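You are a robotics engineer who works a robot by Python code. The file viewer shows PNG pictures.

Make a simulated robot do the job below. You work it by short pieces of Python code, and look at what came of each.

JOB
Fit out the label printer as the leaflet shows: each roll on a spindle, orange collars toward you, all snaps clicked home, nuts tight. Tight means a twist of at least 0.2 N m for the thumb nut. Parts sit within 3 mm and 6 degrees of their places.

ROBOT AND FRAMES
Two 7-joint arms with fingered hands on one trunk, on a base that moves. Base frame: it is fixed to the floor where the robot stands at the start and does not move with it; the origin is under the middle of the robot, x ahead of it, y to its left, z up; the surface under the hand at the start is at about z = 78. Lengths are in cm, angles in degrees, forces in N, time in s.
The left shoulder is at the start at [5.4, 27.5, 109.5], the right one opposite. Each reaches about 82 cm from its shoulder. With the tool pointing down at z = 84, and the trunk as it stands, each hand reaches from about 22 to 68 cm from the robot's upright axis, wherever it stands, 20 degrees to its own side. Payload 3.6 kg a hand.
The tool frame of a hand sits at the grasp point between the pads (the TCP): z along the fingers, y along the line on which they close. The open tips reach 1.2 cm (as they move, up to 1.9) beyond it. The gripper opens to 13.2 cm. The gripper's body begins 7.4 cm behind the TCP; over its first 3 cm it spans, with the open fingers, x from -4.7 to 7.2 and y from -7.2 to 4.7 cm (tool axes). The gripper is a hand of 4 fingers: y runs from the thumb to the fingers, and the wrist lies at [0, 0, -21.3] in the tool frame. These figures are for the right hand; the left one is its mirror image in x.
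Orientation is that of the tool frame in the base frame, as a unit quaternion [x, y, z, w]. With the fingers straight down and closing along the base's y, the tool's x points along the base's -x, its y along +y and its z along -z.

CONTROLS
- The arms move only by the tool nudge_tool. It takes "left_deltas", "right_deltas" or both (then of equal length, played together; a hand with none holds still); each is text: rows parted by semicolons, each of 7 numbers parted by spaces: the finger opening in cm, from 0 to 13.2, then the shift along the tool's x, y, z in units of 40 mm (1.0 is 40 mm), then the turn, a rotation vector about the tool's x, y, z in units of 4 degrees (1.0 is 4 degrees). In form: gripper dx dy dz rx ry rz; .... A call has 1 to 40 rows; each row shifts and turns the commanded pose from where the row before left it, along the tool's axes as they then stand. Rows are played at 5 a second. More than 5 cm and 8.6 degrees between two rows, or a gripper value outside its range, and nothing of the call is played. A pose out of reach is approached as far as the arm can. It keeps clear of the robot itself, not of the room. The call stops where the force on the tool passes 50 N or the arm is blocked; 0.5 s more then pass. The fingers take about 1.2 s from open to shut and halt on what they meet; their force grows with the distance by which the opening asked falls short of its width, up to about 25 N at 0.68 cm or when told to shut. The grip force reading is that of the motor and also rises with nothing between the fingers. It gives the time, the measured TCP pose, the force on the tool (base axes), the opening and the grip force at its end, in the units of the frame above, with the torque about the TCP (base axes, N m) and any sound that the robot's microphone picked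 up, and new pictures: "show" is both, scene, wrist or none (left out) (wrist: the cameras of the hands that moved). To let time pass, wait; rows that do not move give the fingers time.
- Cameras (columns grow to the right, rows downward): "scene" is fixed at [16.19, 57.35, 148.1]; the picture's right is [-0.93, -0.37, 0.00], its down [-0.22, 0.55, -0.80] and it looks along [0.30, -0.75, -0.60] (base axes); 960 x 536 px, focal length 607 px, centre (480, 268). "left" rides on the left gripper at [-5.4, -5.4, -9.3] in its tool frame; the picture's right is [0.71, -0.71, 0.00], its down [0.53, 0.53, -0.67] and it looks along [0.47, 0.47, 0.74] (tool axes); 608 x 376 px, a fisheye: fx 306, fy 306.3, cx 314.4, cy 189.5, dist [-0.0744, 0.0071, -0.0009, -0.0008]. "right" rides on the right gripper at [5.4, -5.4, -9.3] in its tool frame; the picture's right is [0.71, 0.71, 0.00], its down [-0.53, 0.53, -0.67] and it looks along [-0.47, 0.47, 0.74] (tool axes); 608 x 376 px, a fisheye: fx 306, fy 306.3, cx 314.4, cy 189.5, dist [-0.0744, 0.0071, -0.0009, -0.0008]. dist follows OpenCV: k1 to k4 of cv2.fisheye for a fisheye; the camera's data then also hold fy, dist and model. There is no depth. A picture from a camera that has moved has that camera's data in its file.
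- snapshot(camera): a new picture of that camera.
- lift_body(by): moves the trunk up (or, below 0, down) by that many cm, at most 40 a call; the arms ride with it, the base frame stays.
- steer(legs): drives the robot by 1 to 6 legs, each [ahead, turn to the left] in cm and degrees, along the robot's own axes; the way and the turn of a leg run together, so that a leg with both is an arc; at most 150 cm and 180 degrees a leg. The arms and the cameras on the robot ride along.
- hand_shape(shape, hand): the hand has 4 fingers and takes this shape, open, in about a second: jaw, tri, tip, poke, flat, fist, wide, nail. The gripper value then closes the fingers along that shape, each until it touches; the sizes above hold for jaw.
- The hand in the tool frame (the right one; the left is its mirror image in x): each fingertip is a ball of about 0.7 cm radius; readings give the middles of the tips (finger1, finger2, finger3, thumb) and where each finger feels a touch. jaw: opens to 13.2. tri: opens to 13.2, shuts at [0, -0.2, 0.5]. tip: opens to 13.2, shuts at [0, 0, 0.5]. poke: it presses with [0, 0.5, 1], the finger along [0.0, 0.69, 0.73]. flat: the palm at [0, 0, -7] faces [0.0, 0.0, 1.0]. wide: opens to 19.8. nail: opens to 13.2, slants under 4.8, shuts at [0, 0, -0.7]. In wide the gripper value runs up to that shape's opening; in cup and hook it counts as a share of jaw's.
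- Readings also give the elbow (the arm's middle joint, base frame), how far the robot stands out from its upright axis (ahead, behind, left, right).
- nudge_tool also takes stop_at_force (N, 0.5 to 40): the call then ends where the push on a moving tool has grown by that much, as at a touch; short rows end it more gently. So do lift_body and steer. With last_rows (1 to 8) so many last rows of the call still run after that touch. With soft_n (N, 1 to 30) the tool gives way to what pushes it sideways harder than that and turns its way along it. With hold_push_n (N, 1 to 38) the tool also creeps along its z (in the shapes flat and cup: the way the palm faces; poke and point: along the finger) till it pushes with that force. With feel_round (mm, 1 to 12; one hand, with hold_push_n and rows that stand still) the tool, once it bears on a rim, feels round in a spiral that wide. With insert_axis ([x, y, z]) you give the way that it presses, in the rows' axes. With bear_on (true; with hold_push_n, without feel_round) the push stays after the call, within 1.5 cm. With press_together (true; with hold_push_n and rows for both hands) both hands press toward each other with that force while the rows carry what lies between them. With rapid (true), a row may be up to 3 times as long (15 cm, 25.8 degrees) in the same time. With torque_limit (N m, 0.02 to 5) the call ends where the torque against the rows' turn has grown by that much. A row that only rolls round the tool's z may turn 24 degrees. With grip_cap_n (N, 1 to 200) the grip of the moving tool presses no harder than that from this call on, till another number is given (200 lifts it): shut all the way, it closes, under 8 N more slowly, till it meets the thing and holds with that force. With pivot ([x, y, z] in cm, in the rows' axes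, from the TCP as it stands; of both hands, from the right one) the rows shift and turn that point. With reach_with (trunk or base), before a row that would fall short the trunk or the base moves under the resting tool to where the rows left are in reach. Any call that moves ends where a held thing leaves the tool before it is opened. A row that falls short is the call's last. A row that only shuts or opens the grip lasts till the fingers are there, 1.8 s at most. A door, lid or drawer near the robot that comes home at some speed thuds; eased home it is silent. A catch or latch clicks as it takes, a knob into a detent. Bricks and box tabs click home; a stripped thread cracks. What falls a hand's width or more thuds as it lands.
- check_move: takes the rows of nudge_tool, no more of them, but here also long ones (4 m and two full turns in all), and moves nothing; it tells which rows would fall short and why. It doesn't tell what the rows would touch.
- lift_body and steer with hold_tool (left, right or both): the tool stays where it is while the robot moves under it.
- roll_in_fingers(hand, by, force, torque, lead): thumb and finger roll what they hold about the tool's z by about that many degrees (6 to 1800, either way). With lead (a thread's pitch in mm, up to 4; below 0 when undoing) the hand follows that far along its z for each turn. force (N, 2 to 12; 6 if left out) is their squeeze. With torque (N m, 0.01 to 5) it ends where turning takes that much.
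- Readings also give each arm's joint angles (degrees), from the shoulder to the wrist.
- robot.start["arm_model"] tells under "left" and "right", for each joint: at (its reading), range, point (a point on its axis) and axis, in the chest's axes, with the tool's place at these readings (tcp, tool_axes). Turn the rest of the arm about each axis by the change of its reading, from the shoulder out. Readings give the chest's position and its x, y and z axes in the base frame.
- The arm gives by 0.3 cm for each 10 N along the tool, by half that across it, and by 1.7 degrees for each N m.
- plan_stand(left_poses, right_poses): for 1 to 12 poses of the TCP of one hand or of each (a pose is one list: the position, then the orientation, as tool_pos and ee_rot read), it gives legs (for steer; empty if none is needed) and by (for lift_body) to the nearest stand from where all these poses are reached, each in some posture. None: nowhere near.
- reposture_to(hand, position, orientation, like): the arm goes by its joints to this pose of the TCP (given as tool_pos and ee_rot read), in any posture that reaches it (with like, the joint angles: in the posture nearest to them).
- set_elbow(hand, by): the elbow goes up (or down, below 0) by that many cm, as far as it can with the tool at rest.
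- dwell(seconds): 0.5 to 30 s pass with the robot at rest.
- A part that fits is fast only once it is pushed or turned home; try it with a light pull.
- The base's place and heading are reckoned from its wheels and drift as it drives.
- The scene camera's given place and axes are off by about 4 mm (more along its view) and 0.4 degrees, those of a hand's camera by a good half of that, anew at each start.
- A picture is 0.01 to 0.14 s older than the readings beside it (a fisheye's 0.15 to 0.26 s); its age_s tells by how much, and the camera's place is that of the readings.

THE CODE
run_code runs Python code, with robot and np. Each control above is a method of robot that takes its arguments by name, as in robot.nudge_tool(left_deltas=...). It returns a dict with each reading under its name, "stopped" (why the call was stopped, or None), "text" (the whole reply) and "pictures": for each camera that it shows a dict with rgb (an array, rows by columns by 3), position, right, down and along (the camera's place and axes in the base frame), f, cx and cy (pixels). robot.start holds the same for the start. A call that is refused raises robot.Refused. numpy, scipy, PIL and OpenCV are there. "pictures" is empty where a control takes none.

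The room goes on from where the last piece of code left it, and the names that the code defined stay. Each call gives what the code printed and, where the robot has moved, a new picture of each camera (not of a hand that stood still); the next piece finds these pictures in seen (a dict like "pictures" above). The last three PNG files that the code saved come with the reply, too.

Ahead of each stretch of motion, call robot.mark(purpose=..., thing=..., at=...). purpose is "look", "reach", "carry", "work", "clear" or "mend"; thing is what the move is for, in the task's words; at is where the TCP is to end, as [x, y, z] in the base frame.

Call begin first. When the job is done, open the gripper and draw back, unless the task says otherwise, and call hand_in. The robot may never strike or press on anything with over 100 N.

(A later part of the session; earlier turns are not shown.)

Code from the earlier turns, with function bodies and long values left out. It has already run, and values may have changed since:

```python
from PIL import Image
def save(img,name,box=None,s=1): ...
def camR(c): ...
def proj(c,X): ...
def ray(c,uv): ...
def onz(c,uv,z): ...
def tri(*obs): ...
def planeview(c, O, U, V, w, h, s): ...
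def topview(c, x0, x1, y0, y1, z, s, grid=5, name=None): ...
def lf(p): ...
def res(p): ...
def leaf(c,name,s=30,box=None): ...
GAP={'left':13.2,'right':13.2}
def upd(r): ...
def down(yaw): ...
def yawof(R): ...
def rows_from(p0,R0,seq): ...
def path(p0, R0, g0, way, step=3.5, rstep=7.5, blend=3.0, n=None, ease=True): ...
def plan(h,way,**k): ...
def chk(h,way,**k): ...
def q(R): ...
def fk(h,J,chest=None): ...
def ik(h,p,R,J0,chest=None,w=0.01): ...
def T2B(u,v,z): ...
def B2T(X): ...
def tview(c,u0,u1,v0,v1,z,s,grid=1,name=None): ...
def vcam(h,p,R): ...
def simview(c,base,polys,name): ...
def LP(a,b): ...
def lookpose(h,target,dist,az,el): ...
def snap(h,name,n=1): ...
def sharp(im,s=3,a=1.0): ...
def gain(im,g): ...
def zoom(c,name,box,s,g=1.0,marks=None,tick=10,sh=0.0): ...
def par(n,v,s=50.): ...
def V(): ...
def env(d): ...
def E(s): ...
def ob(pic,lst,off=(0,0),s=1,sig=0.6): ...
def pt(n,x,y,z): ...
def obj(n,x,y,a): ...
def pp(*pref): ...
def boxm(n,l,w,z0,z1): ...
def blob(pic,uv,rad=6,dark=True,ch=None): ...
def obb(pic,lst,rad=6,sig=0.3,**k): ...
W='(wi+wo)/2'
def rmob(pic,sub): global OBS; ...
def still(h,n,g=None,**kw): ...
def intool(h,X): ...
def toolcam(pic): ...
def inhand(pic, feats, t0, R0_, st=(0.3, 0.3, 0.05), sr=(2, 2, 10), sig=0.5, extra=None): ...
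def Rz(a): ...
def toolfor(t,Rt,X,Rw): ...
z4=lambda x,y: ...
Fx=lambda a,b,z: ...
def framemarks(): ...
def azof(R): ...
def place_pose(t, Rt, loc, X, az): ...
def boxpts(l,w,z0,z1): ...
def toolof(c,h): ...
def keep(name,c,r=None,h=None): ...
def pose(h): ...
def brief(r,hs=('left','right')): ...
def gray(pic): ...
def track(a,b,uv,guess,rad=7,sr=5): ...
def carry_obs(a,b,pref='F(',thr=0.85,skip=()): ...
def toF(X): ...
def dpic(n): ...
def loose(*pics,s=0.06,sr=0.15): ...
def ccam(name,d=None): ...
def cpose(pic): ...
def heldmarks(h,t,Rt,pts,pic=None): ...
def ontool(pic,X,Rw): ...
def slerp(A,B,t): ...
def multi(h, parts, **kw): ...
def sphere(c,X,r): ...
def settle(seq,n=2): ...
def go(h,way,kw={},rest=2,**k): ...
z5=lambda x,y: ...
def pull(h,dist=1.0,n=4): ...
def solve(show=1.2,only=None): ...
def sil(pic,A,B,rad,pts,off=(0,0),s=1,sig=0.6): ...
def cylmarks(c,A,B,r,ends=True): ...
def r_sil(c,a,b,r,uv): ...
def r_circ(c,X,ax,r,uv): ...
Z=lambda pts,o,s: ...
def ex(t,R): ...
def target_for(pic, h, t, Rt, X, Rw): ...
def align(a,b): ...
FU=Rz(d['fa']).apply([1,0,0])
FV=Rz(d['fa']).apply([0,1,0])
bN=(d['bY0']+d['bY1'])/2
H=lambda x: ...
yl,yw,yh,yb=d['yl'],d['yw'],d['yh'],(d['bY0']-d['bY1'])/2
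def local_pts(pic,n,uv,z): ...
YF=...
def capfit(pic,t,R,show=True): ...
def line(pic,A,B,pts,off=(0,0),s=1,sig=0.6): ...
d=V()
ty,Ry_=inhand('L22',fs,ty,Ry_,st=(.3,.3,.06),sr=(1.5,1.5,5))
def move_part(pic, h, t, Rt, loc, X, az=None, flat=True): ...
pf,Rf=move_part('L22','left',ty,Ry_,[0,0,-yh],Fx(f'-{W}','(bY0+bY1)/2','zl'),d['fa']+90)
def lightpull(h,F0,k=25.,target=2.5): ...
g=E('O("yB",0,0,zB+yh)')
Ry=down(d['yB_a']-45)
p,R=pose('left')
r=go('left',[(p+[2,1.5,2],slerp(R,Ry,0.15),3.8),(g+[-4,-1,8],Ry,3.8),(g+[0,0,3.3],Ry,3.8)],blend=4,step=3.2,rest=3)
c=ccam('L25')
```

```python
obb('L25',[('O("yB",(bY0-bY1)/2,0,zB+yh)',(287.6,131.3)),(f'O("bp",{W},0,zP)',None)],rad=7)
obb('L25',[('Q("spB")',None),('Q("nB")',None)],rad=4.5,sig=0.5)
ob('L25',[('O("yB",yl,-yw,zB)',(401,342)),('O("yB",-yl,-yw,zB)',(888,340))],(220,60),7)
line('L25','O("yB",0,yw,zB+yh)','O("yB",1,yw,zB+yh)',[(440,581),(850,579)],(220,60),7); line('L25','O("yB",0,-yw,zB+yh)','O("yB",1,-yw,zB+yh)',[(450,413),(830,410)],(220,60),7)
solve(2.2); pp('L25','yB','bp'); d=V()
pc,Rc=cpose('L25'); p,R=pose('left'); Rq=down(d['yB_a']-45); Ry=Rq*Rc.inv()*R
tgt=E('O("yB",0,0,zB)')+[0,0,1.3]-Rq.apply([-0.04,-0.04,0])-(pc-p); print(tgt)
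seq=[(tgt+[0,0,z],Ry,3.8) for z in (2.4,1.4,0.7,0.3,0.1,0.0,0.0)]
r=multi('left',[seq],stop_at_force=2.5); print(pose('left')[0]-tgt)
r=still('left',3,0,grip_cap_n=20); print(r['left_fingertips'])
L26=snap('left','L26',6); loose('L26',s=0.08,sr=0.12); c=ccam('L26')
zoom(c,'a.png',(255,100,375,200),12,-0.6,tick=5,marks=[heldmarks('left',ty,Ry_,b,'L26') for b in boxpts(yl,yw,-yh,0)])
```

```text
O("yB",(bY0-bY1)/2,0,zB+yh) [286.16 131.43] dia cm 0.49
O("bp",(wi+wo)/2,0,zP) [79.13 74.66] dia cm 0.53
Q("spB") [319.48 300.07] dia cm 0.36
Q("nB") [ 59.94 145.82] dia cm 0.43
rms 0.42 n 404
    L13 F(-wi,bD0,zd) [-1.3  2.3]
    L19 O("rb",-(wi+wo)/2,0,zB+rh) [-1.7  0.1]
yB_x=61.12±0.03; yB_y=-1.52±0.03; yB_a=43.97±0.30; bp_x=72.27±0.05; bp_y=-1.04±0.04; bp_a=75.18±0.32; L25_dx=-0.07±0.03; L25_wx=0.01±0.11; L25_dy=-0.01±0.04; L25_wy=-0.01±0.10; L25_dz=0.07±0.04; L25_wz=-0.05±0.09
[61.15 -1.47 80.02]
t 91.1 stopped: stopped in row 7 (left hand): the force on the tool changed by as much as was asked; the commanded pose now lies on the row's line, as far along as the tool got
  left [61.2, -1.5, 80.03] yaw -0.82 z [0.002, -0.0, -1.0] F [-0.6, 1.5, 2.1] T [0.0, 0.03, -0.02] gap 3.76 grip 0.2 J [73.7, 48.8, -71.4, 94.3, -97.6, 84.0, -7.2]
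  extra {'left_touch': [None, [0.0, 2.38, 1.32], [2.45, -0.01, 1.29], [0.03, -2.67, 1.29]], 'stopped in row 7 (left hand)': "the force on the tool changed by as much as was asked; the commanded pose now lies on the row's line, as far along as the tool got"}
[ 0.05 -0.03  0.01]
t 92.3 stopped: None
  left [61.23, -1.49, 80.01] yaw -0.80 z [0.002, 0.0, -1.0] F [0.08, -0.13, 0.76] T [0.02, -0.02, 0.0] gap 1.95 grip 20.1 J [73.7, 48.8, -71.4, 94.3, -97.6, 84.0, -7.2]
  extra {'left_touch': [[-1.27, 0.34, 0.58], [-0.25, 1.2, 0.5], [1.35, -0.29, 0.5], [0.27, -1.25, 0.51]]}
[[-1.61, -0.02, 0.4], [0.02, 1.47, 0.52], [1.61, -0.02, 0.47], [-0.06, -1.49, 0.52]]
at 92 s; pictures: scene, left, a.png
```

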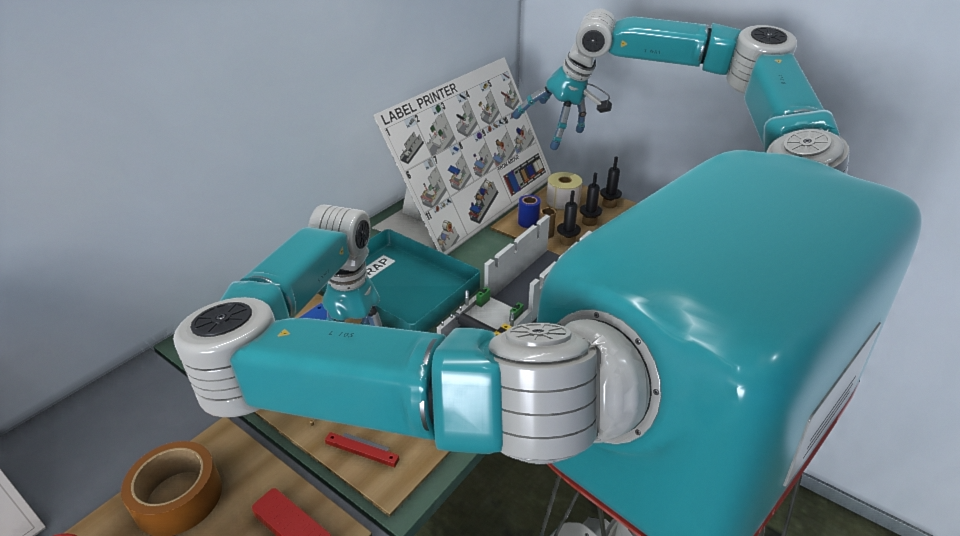

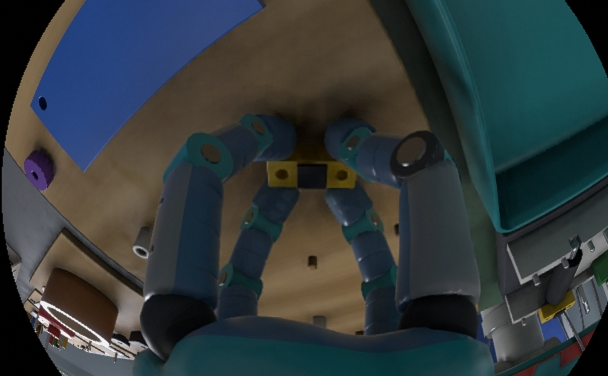

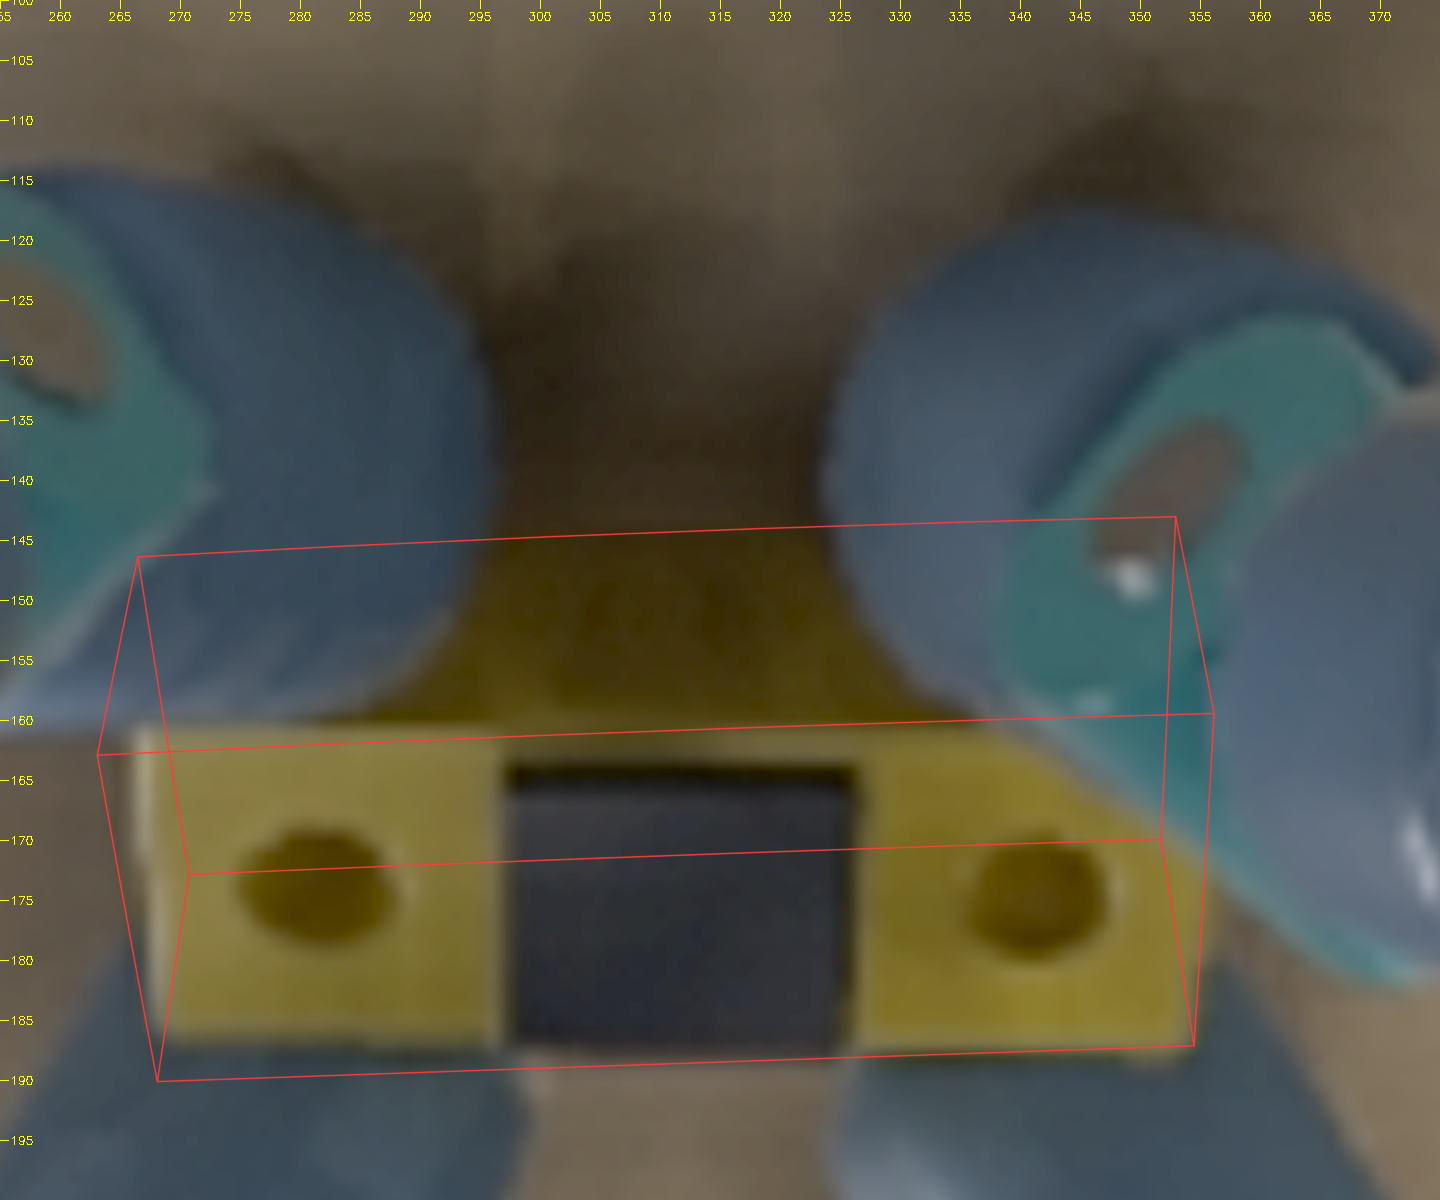

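```python
o=(255,100);s=12
fs=[((yb,0,0),blob('L26',Z((318,888),o,s),8.5)[0],0.3),((-yb,0,0),blob('L26',Z((1040,898),o,s),8.5)[0],0.4)]+[(YF[i][0],Z(u,o,s),0.5) for i,u in ((2,(503,780)),(3,(860,782)),(4,(855,1052)),(5,(506,1048)))]+[((yl,yw,0),Z((155,1045),o,s),0.8),((yl,-yw,0),Z((130,728),o,s),0.8)]
t0,Rt0=ontool('L26',E('O("yB",0,0,zB+yh)'),Rz(d['yB_a'])); t0[2]=0.17; print(t0)
ty,Ry_=inhand('L26',fs,t0,Rt0,st=(.3,.3,.05),sr=(1,1,5))
ph,Rh=place_pose(ty,Ry_,[0,0,-yh],Fx(W,bN,'zwp+0.75'),d['fa']+90); print(ph,yawof(Rh))
p,R=pose('left'); way=[(p+[0,0,6.5],R),(ph+[0,0,3.5]+FV*2+FU*1,Rh),(ph+[0,0,1.2],Rh),(ph,Rh)]
robot.mark(purpose='carry',thing='yellow cap',at=(ph-[0,0,1.25]).round(1).tolist())
r=go('left',way,blend=3,step=2.8,rest=3)
L27=snap('left','L27',8); loose('L27',s=0.08,sr=0.15); c=ccam('L27')
zoom(c,'a.png',(170,70,540,270),4.2,-0.7,marks=framemarks())
zoom(c,'b.png',(380,90,608,260),6.5,-0.7)
```

```text
[ 0.11 -0.03  0.17]
in hand t [-0.03 -0.11  0.22] d [-0.14 -0.08  0.05] drot [ 0.26 -0.37  0.45] sig [0.02 0.02 0.04 0.77 0.79 0.63] res [[-0.2, -0.1], [0.3, -0.4], [-0.1, 0.3], [0.3, 0.3], [-0.2, 0.4], [0.2, 0.6], [0.5, 0.1], [-0.5, -0.9]]
[ 47.48 -10.42  85.54] 30.67922001441157
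t 95.3 stopped: None
  left [47.35, -10.35, 85.83] yaw 30.65 z [-0.002, -0.003, -1.0] F [0.25, -0.41, 0.16] T [-0.03, -0.01, 0.02] gap 1.95 grip 19.7 J [82.8, 34.4, -70.4, 106.0, -94.6, 91.2, 51.5]
  extra {'left_touch': [[-1.34, 0.24, 0.7], [-0.31, 1.27, 0.65], [1.33, -0.3, 0.63], [0.15, -1.14, 0.48]]}
at 95 s; pictures: scene, left, a.png, b.png
```

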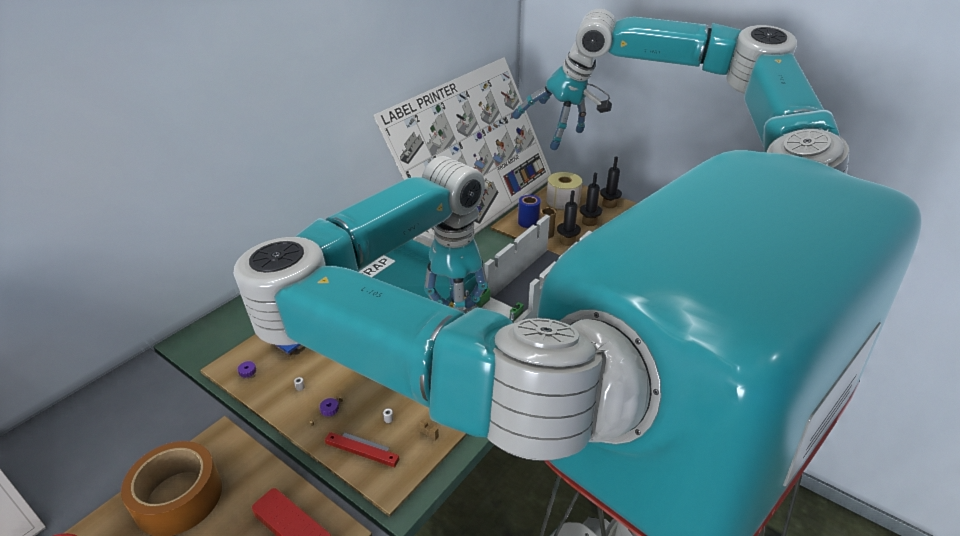

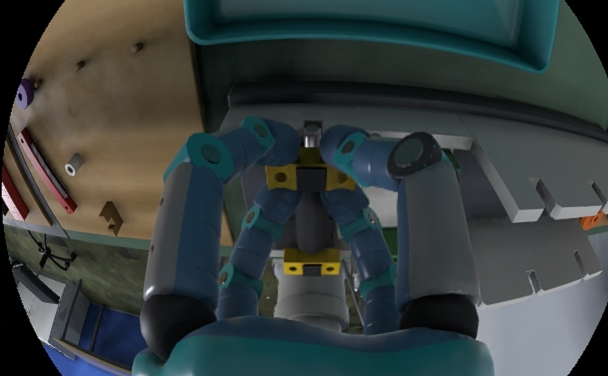

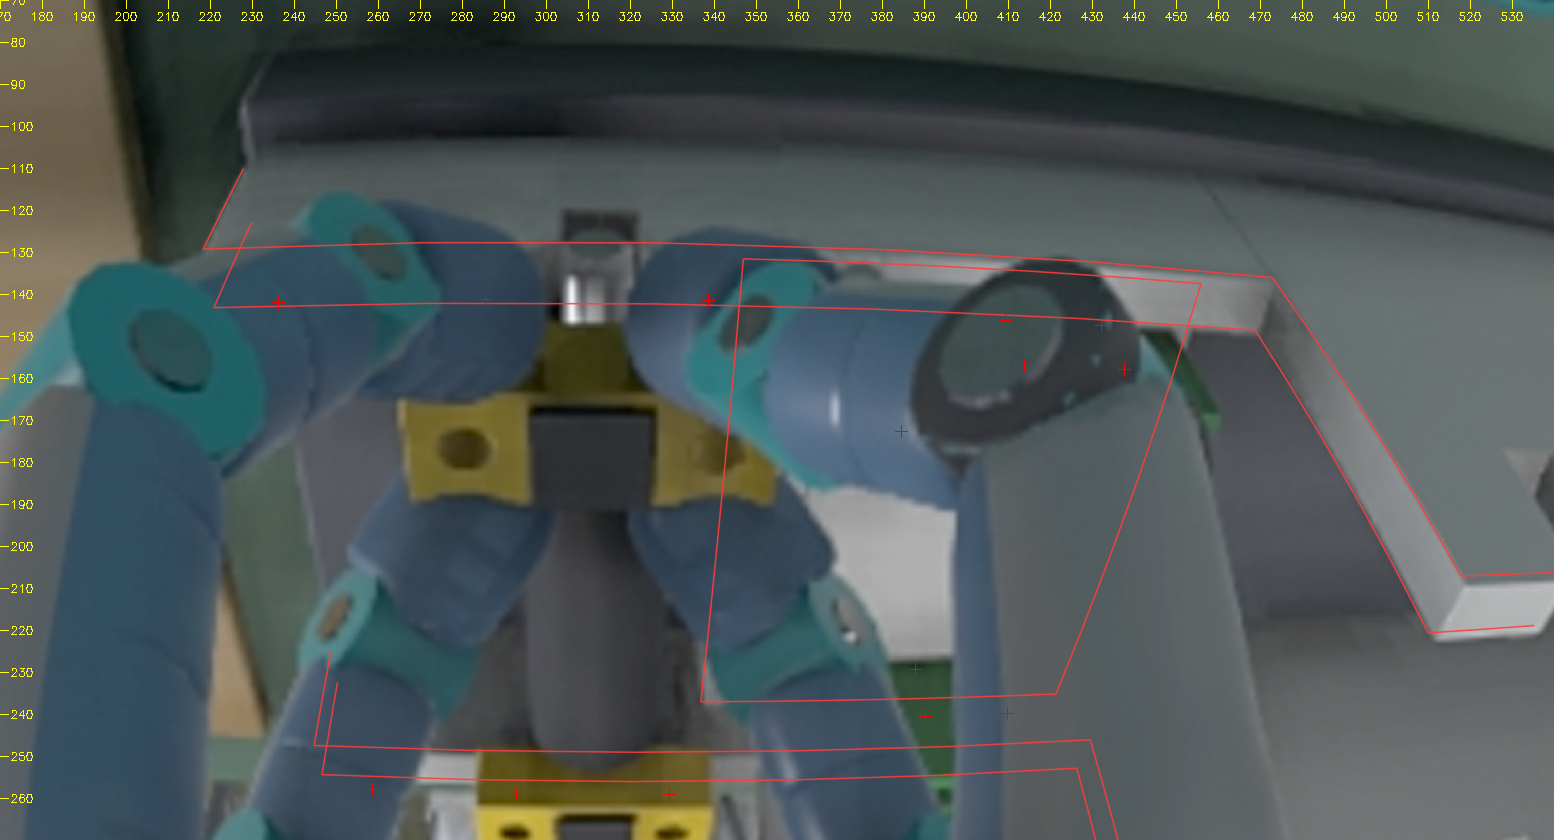

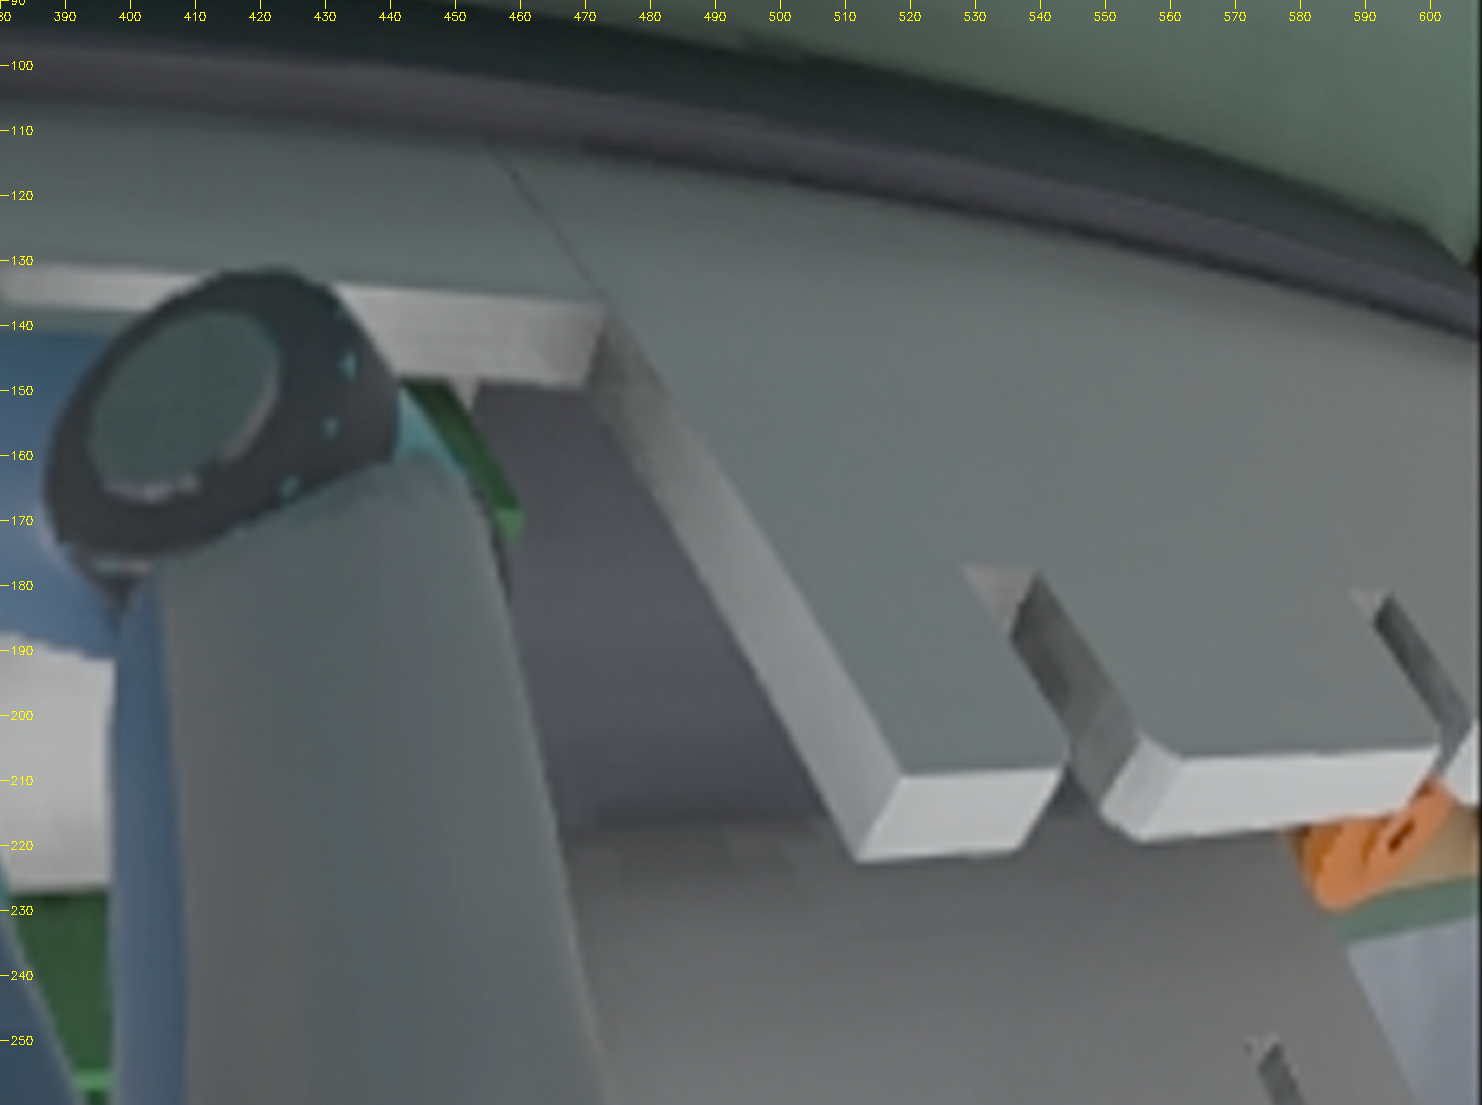

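```python
zoom(c,'a.png',(255,110,375,200),12,-0.6,tick=5)
zoom(c,'b.png',(265,235,365,290),12,-0.7,tick=5)
print(r['left_fingertips'])
```

```text
[[-1.61, -0.02, 0.4], [0.02, 1.47, 0.52], [1.51, -0.02, 0.52], [0.02, -1.4, 0.51]]
at 95 s; pictures: a.png, b.png
```

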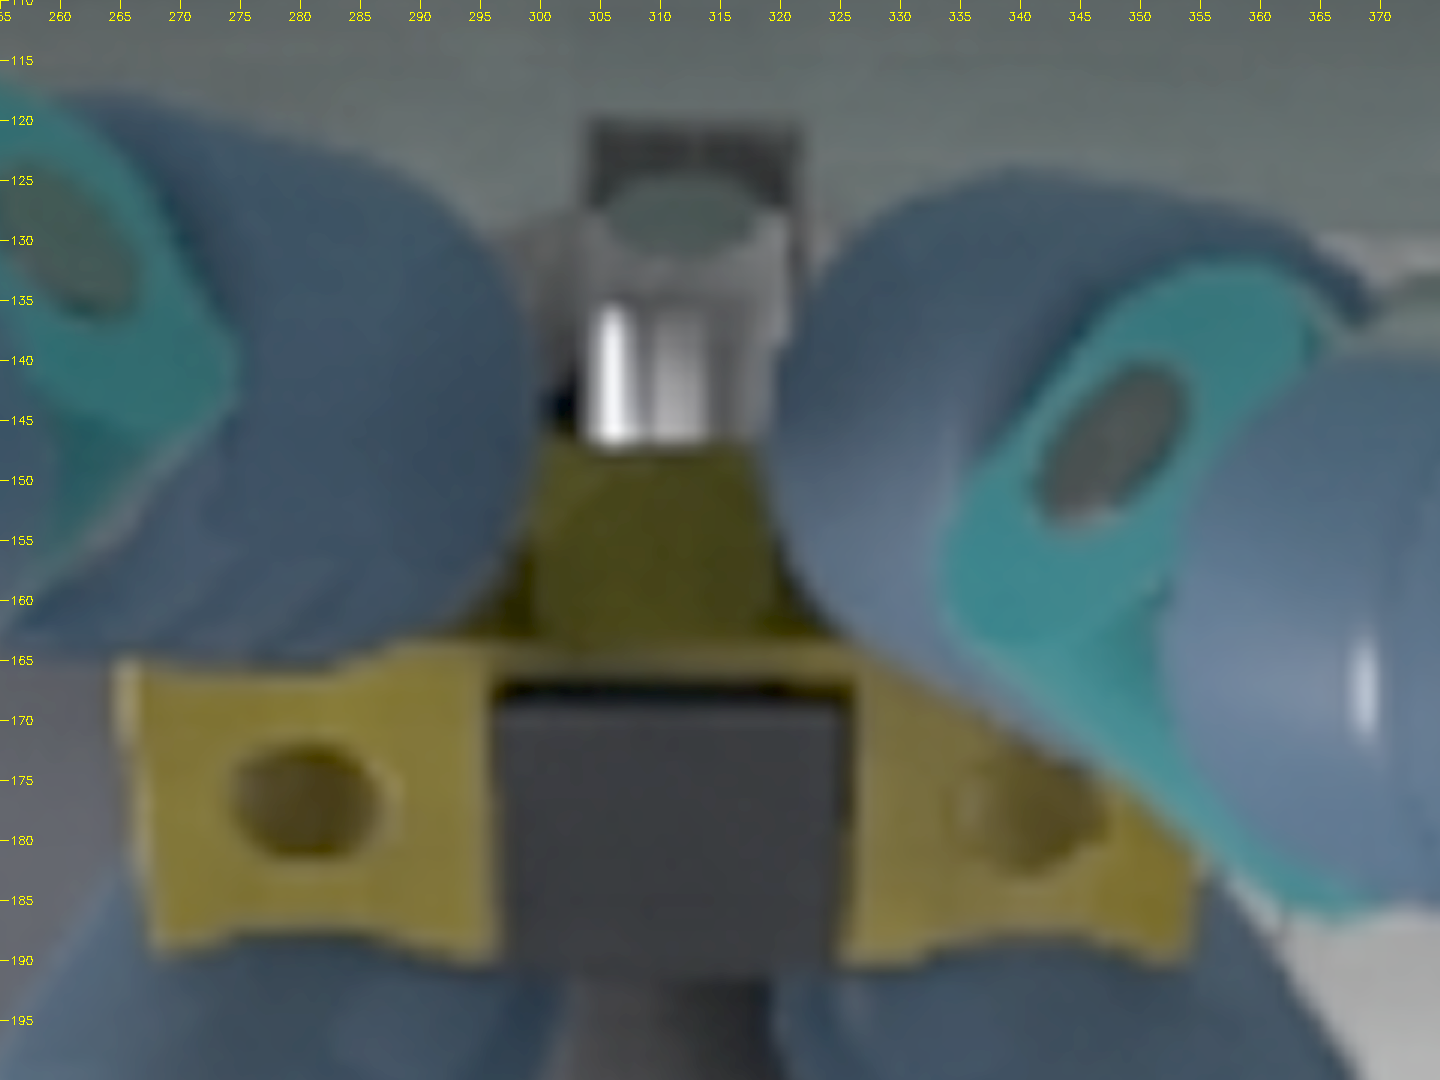

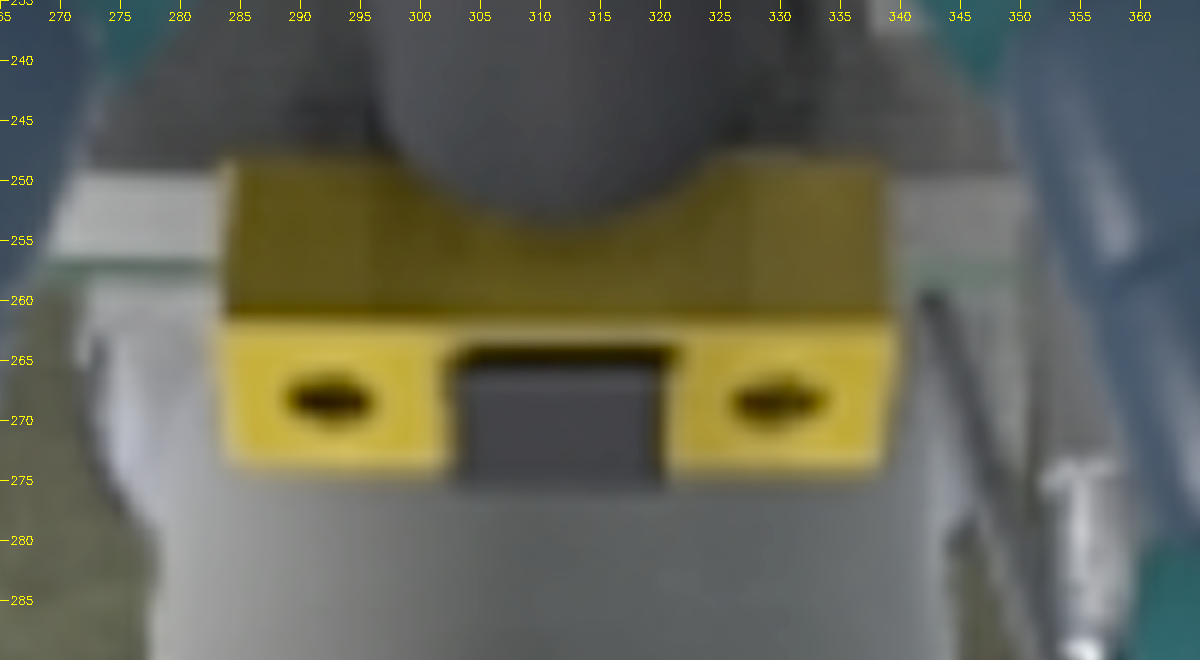

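```python
par('yAz',0.05,0.08);par('zn',82.2,0.2);par('nw2',0.4,0.1)
BN='(bY0+bY1)/2'
ob('L27',[('F(wo,bT,zt)',(903,774)),('F(wi,bT,zt)',(855,863)),('F(wo,bT,zl)',(608,308)),('F(wi,bT,zl)',(583,388)),('F(wo,bs1+sw,zs1)',(961,565)),('F(wo,bs1-sw,zs1)',(1036,570)),('F(wo,bs2+sw,zs2)',(1351,591)),('F(wo,bs2-sw,zs2)',(1388,594)),('F(gAa+gw,gAb-gl,zd+gh+gAz)',(526,511))],(380,90),6.5)
ob('L27',[(f'F(-{W},bY0,zl+yh+yAz)',(332,402)),(f'F(-{W},bY1,zl+yh+yAz)',(778,402)),(f'F(-{W}+yw,{BN}+yl,zl+yh+yAz)',(215,322)),(f'F(-{W}+yw,{BN}-yl,zl+yh+yAz)',(900,322)),(f'F(-{W}-yw,{BN}+yl,zl+yh+yAz)',(228,470)),(f'F(-{W}-yw,{BN}-yl,zl+yh+yAz)',(885,473))],(265,235),12)
ob('L27',[(f'F(wo,{BN}+nw2,zn)',(585,120)),(f'F(wo,{BN}-nw2,zn)',(803,122))],(255,110),12)
line('L27','F(wo,0,zl)','F(wo,1,zl)',[(20,264),(170,272),(400,289)],(380,90),6.5); line('L27','F(-wi,0,zl)','F(-wi,1,zl)',[(120,175),(950,178)],(265,235),12)
solve(2.2); pp('L27','yAz','zn','nw2','zl'); d=V()
o=(255,110);s=12
fs=[((yb,0,0),blob('L27',Z((305,802),o,s),8.5)[0],0.3),((-yb,0,0),Z((1032,812),o,s),0.7)]+[(YF[i][0],Z(u,o,s),0.5) for i,u in ((2,(492,698)),(3,(853,698)),(4,(840,980)),(5,(502,975)))]+[((yl,yw,0),Z((152,955),o,s),0.8),((-yl,yw,0),Z((1190,968),o,s),0.8),((0,-yw,-yh),Z((670,448),o,s),0.8),((0,-yw,0),Z((670,645),o,s),0.8)]
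ty,Ry_=inhand('L27',fs,ty-[0,0,0.06],Ry_,st=(.2,.2,.06),sr=(1,1,3))
print([toF(heldmarks('left',ty,Ry_,[x,0,-yh],'L27')) for x in (yb,-yb)])
pf,Rf=move_part('L27','left',ty,Ry_,[0,0,-yh],Fx(W,BN,'zl'),d['fa']+90); print(pf-pose('left')[0])
robot.mark(purpose='work',thing='yellow cap',at=pf.round(1).tolist())
r=multi('left',[settle([(pf+[0,0,1.1],Rf,0),(pf+[0,0,0.9],Rf,0)])])
L28=snap('left','L28',6); loose('L28',s=0.08,sr=0.15); carry_obs('L27','L28'); solve(9,only=('L28',))
e=[toF(heldmarks('left',ty,Ry_,[x,0,-yh],'L28')) for x in (yb,-yb)]; print(e)
if abs(np.mean(e,0)[0]-E(W))<0.08 and abs(np.mean(e,0)[1]-bN)<0.08:
    r=still('left',8,hold_push_n=15,soft_n=3); print(r['left_contact_force'],pf)
```

```text
rms 0.41 n 423
    L13 F(-wi,bD0,zd) [-1.3  2.4]
    L19 O("rb",-(wi+wo)/2,0,zB+rh) [-1.7  0.1]
zl=82.93±0.09; L27_dx=0.00±0.03; L27_wx=0.11±0.12; L27_dy=0.02±0.03; L27_wy=-0.04±0.13; L27_dz=-0.10±0.03; L27_wz=0.03±0.10; yAz=0.07±0.04; zn=82.12±0.10; nw2=0.43±0.02
in hand t [ 0.01 -0.02  0.13] d [ 0.04  0.09 -0.03] drot [-0.31  0.54 -0.01] sig [0.02 0.03 0.04 0.74 0.73 0.59] res [[0.2, 0.1], [-0.3, 0.0], [-0.1, 0.2], [0.0, 0.4], [0.3, -0.5], [-0.3, -0.3], [-0.0, 0.5], [-0.6, 0.4], [0.2, -0.7], [-0.1, -0.8]]
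[array([ 4.28,  7.16, 84.47]), array([ 4.28,  4.77, 84.48])]
[ 0.23 -0.13 -1.55]
t 96.2 stopped: None
  left [47.59, -10.6, 85.11] yaw 30.59 z [-0.001, -0.002, -1.0] F [-0.01, 0.13, -0.14] T [-0.01, -0.03, -0.02] gap 1.95 grip 20.0 J [82.3, 34.0, -71.0, 105.1, -95.3, 90.6, 50.8]
  extra {'left_touch': [[-1.37, 0.35, 0.77], [-0.29, 1.29, 0.65], [1.27, -0.29, 0.54], [0.15, -1.17, 0.51]]}
tracked 10
rms 0.41 n 433
[array([ 4.58,  7.01, 83.85]), array([ 4.58,  4.62, 83.86])]
t 98.2 stopped: None
  left [47.66, -10.47, 84.42] yaw 30.43 z [-0.01, 0.004, -1.0] F [0.04, 2.68, 12.54] T [0.07, 0.2, -0.04] gap 1.98 grip 19.8 J [81.6, 33.8, -71.3, 104.5, -95.5, 90.2, 50.1]
  extra {'left_touch': [[-1.27, 0.36, 0.63], [-0.1, 1.34, 0.77], [1.27, -0.09, 0.75], [0.15, -1.25, 0.5]]}
[0.8, 1.2, 15.4] [ 47.58 -10.49  84.28]
at 98 s; pictures: scene, left
```

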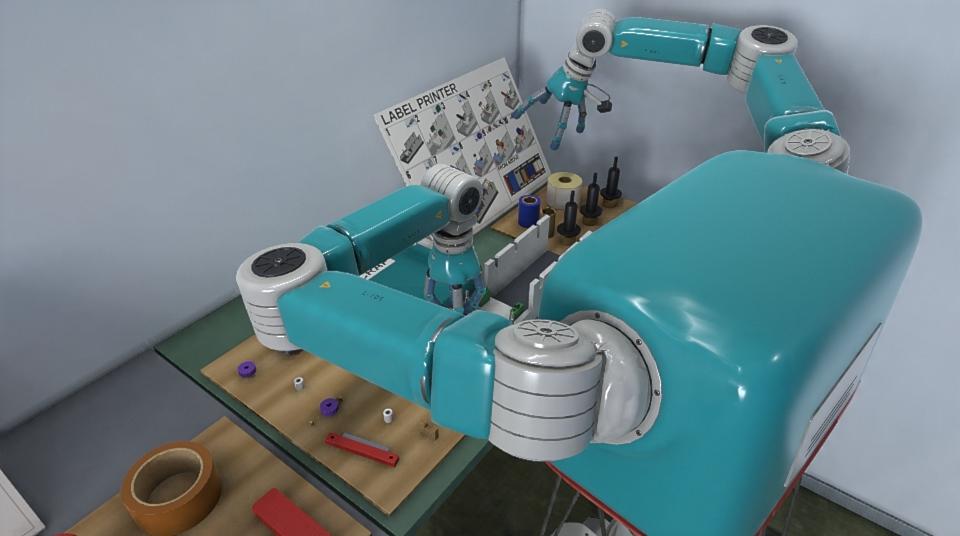

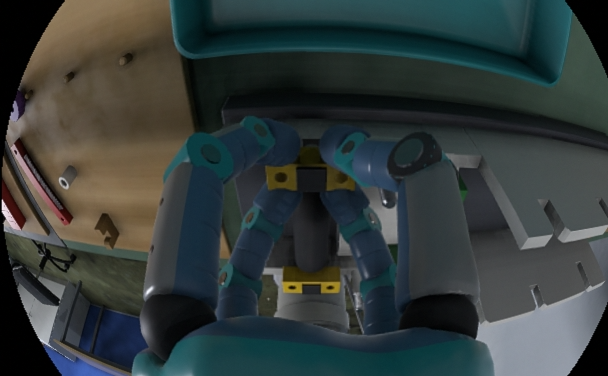

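```python
robot.mark(purpose='work',thing='yellow cap',at=(pf+[0,0,1.2]).round(1).tolist())
rows='3.1 0 0 -0.08 0 0 0;3.1 0 0 -0.07 0 0 0;3.1 0 0 -0.2 0 0 0;3.1 0 0 -0.2 0 0 0;0.3 0 0 0 0 0 0;0.3 0 0 0 0 0 0'
r=upd(robot.nudge_tool(left_deltas=rows)); GAP['left']=0.3; brief(r,('left',)); print(r['left_fingertips'],pf)
L29=snap('left','L29',4); c=ccam('L29')
zoom(c,'a.png',(230,90,400,230),8,-0.7,marks=[np.array([Fx(f'{W}+{b}',f'{BN}+{a}',f'zl+yh+{z}') for a,b,z in bb]) for bb in boxpts(yl,yw,-yh,0)])
```

```text
t 101.1 stopped: None
  left [47.59, -10.51, 85.94] yaw 30.56 z [-0.007, 0.005, -1.0] F [0.19, -0.25, 0.46] T [0.03, -0.01, -0.03] gap 0.58 grip 10.1 J [83.1, 34.2, -70.2, 105.0, -93.8, 91.6, 50.6]
[[-0.78, 0.0, 0.28], [0.0, 0.6, 0.25], [0.64, 0.06, 0.44], [0.01, -0.65, 0.35]] [ 47.58 -10.49  84.28]
at 101 s; pictures: scene, left, a.png
```

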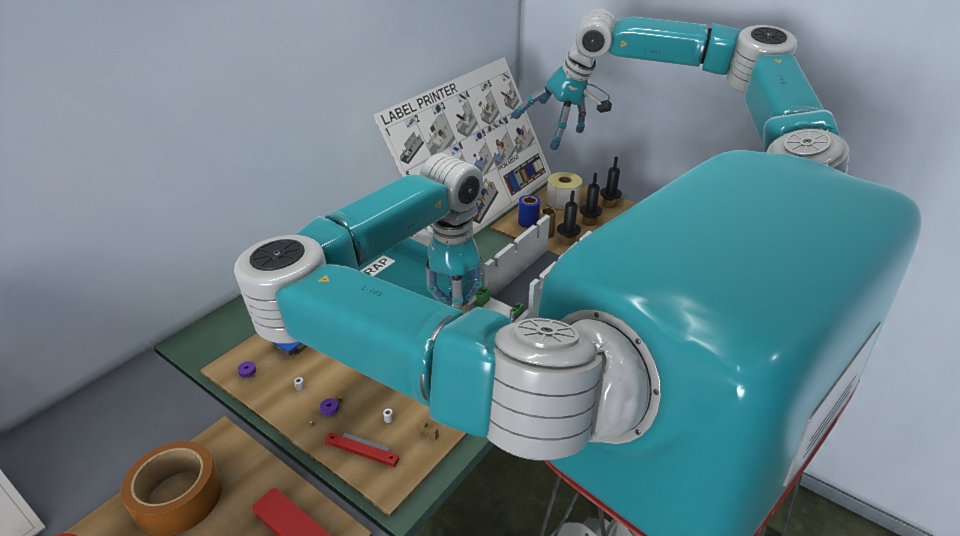

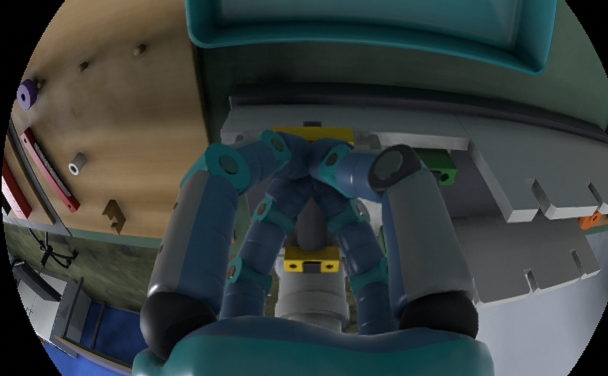

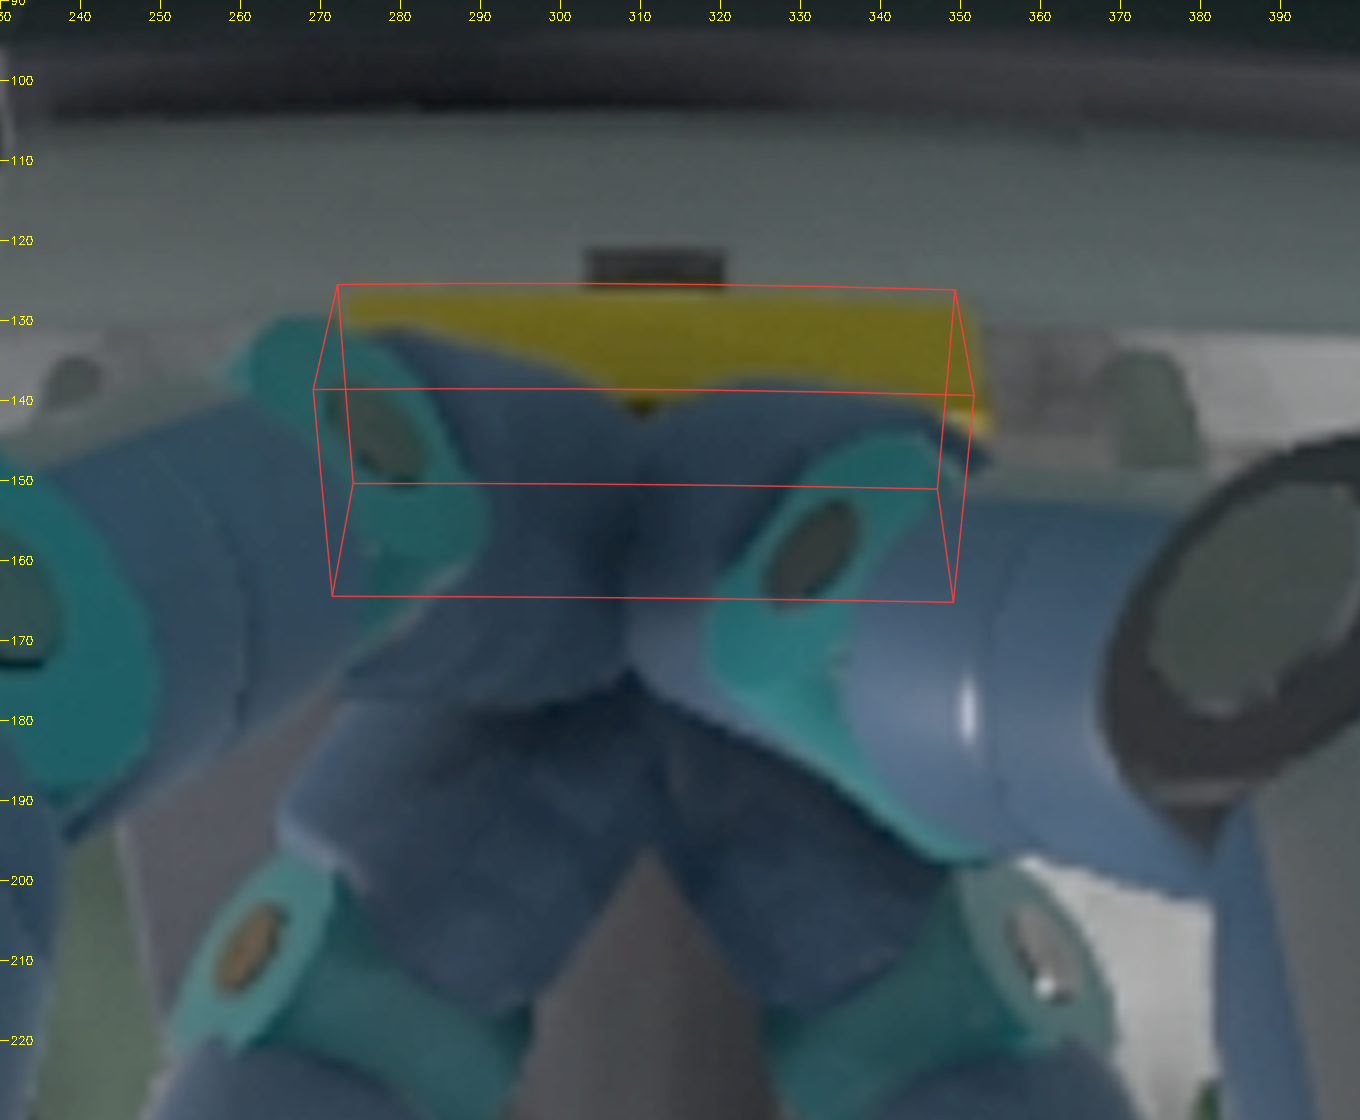

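```python
r=still('left',8,hold_push_n=15); print(r['left_contact_force'])
```

```text
t 102.9 stopped: None
  left [47.63, -10.57, 85.54] yaw 30.43 z [-0.005, -0.002, -1.0] F [0.38, 1.3, 12.77] T [-0.02, 0.0, 0.0] gap 0.59 grip 11.6 J [82.5, 34.1, -70.5, 104.8, -94.6, 91.0, 50.4]
  extra {'heard': 'snap'}
[0.1, -0.1, 14.3]
at 103 s; pictures: scene, left
```

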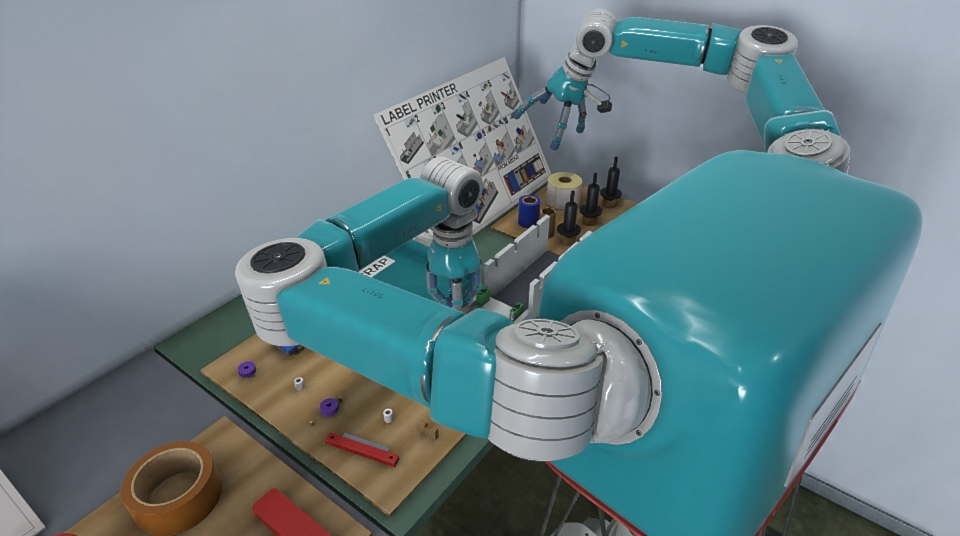

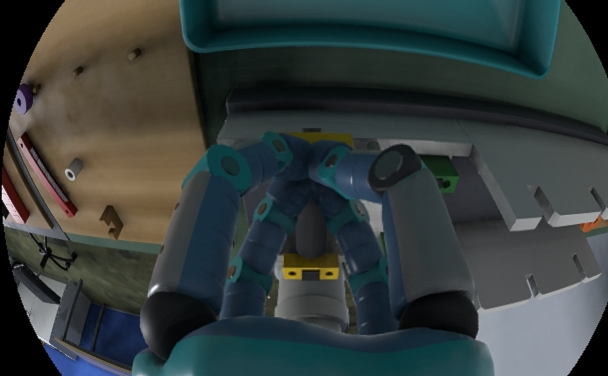

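```python
a=zoom(ccam('L2'),None,(505,130,608,250),7,-0.7); b=zoom(ccam('L11'),None,(270,260,390,335),7,-0.7)
im=np.zeros((840,721+840,3),np.uint8); im[:,:721]=a; im[:525,721:]=b; Image.fromarray(im).save('a.png')
zoom(ccam('S1'),'b.png',(230,420,410,536),7,1.2)
topview(ccam('L2'),40,66,5,35,79.0,40,grid=2,name='c.png');
```

```text
at 103 s; pictures: a.png, b.png, c.png
```

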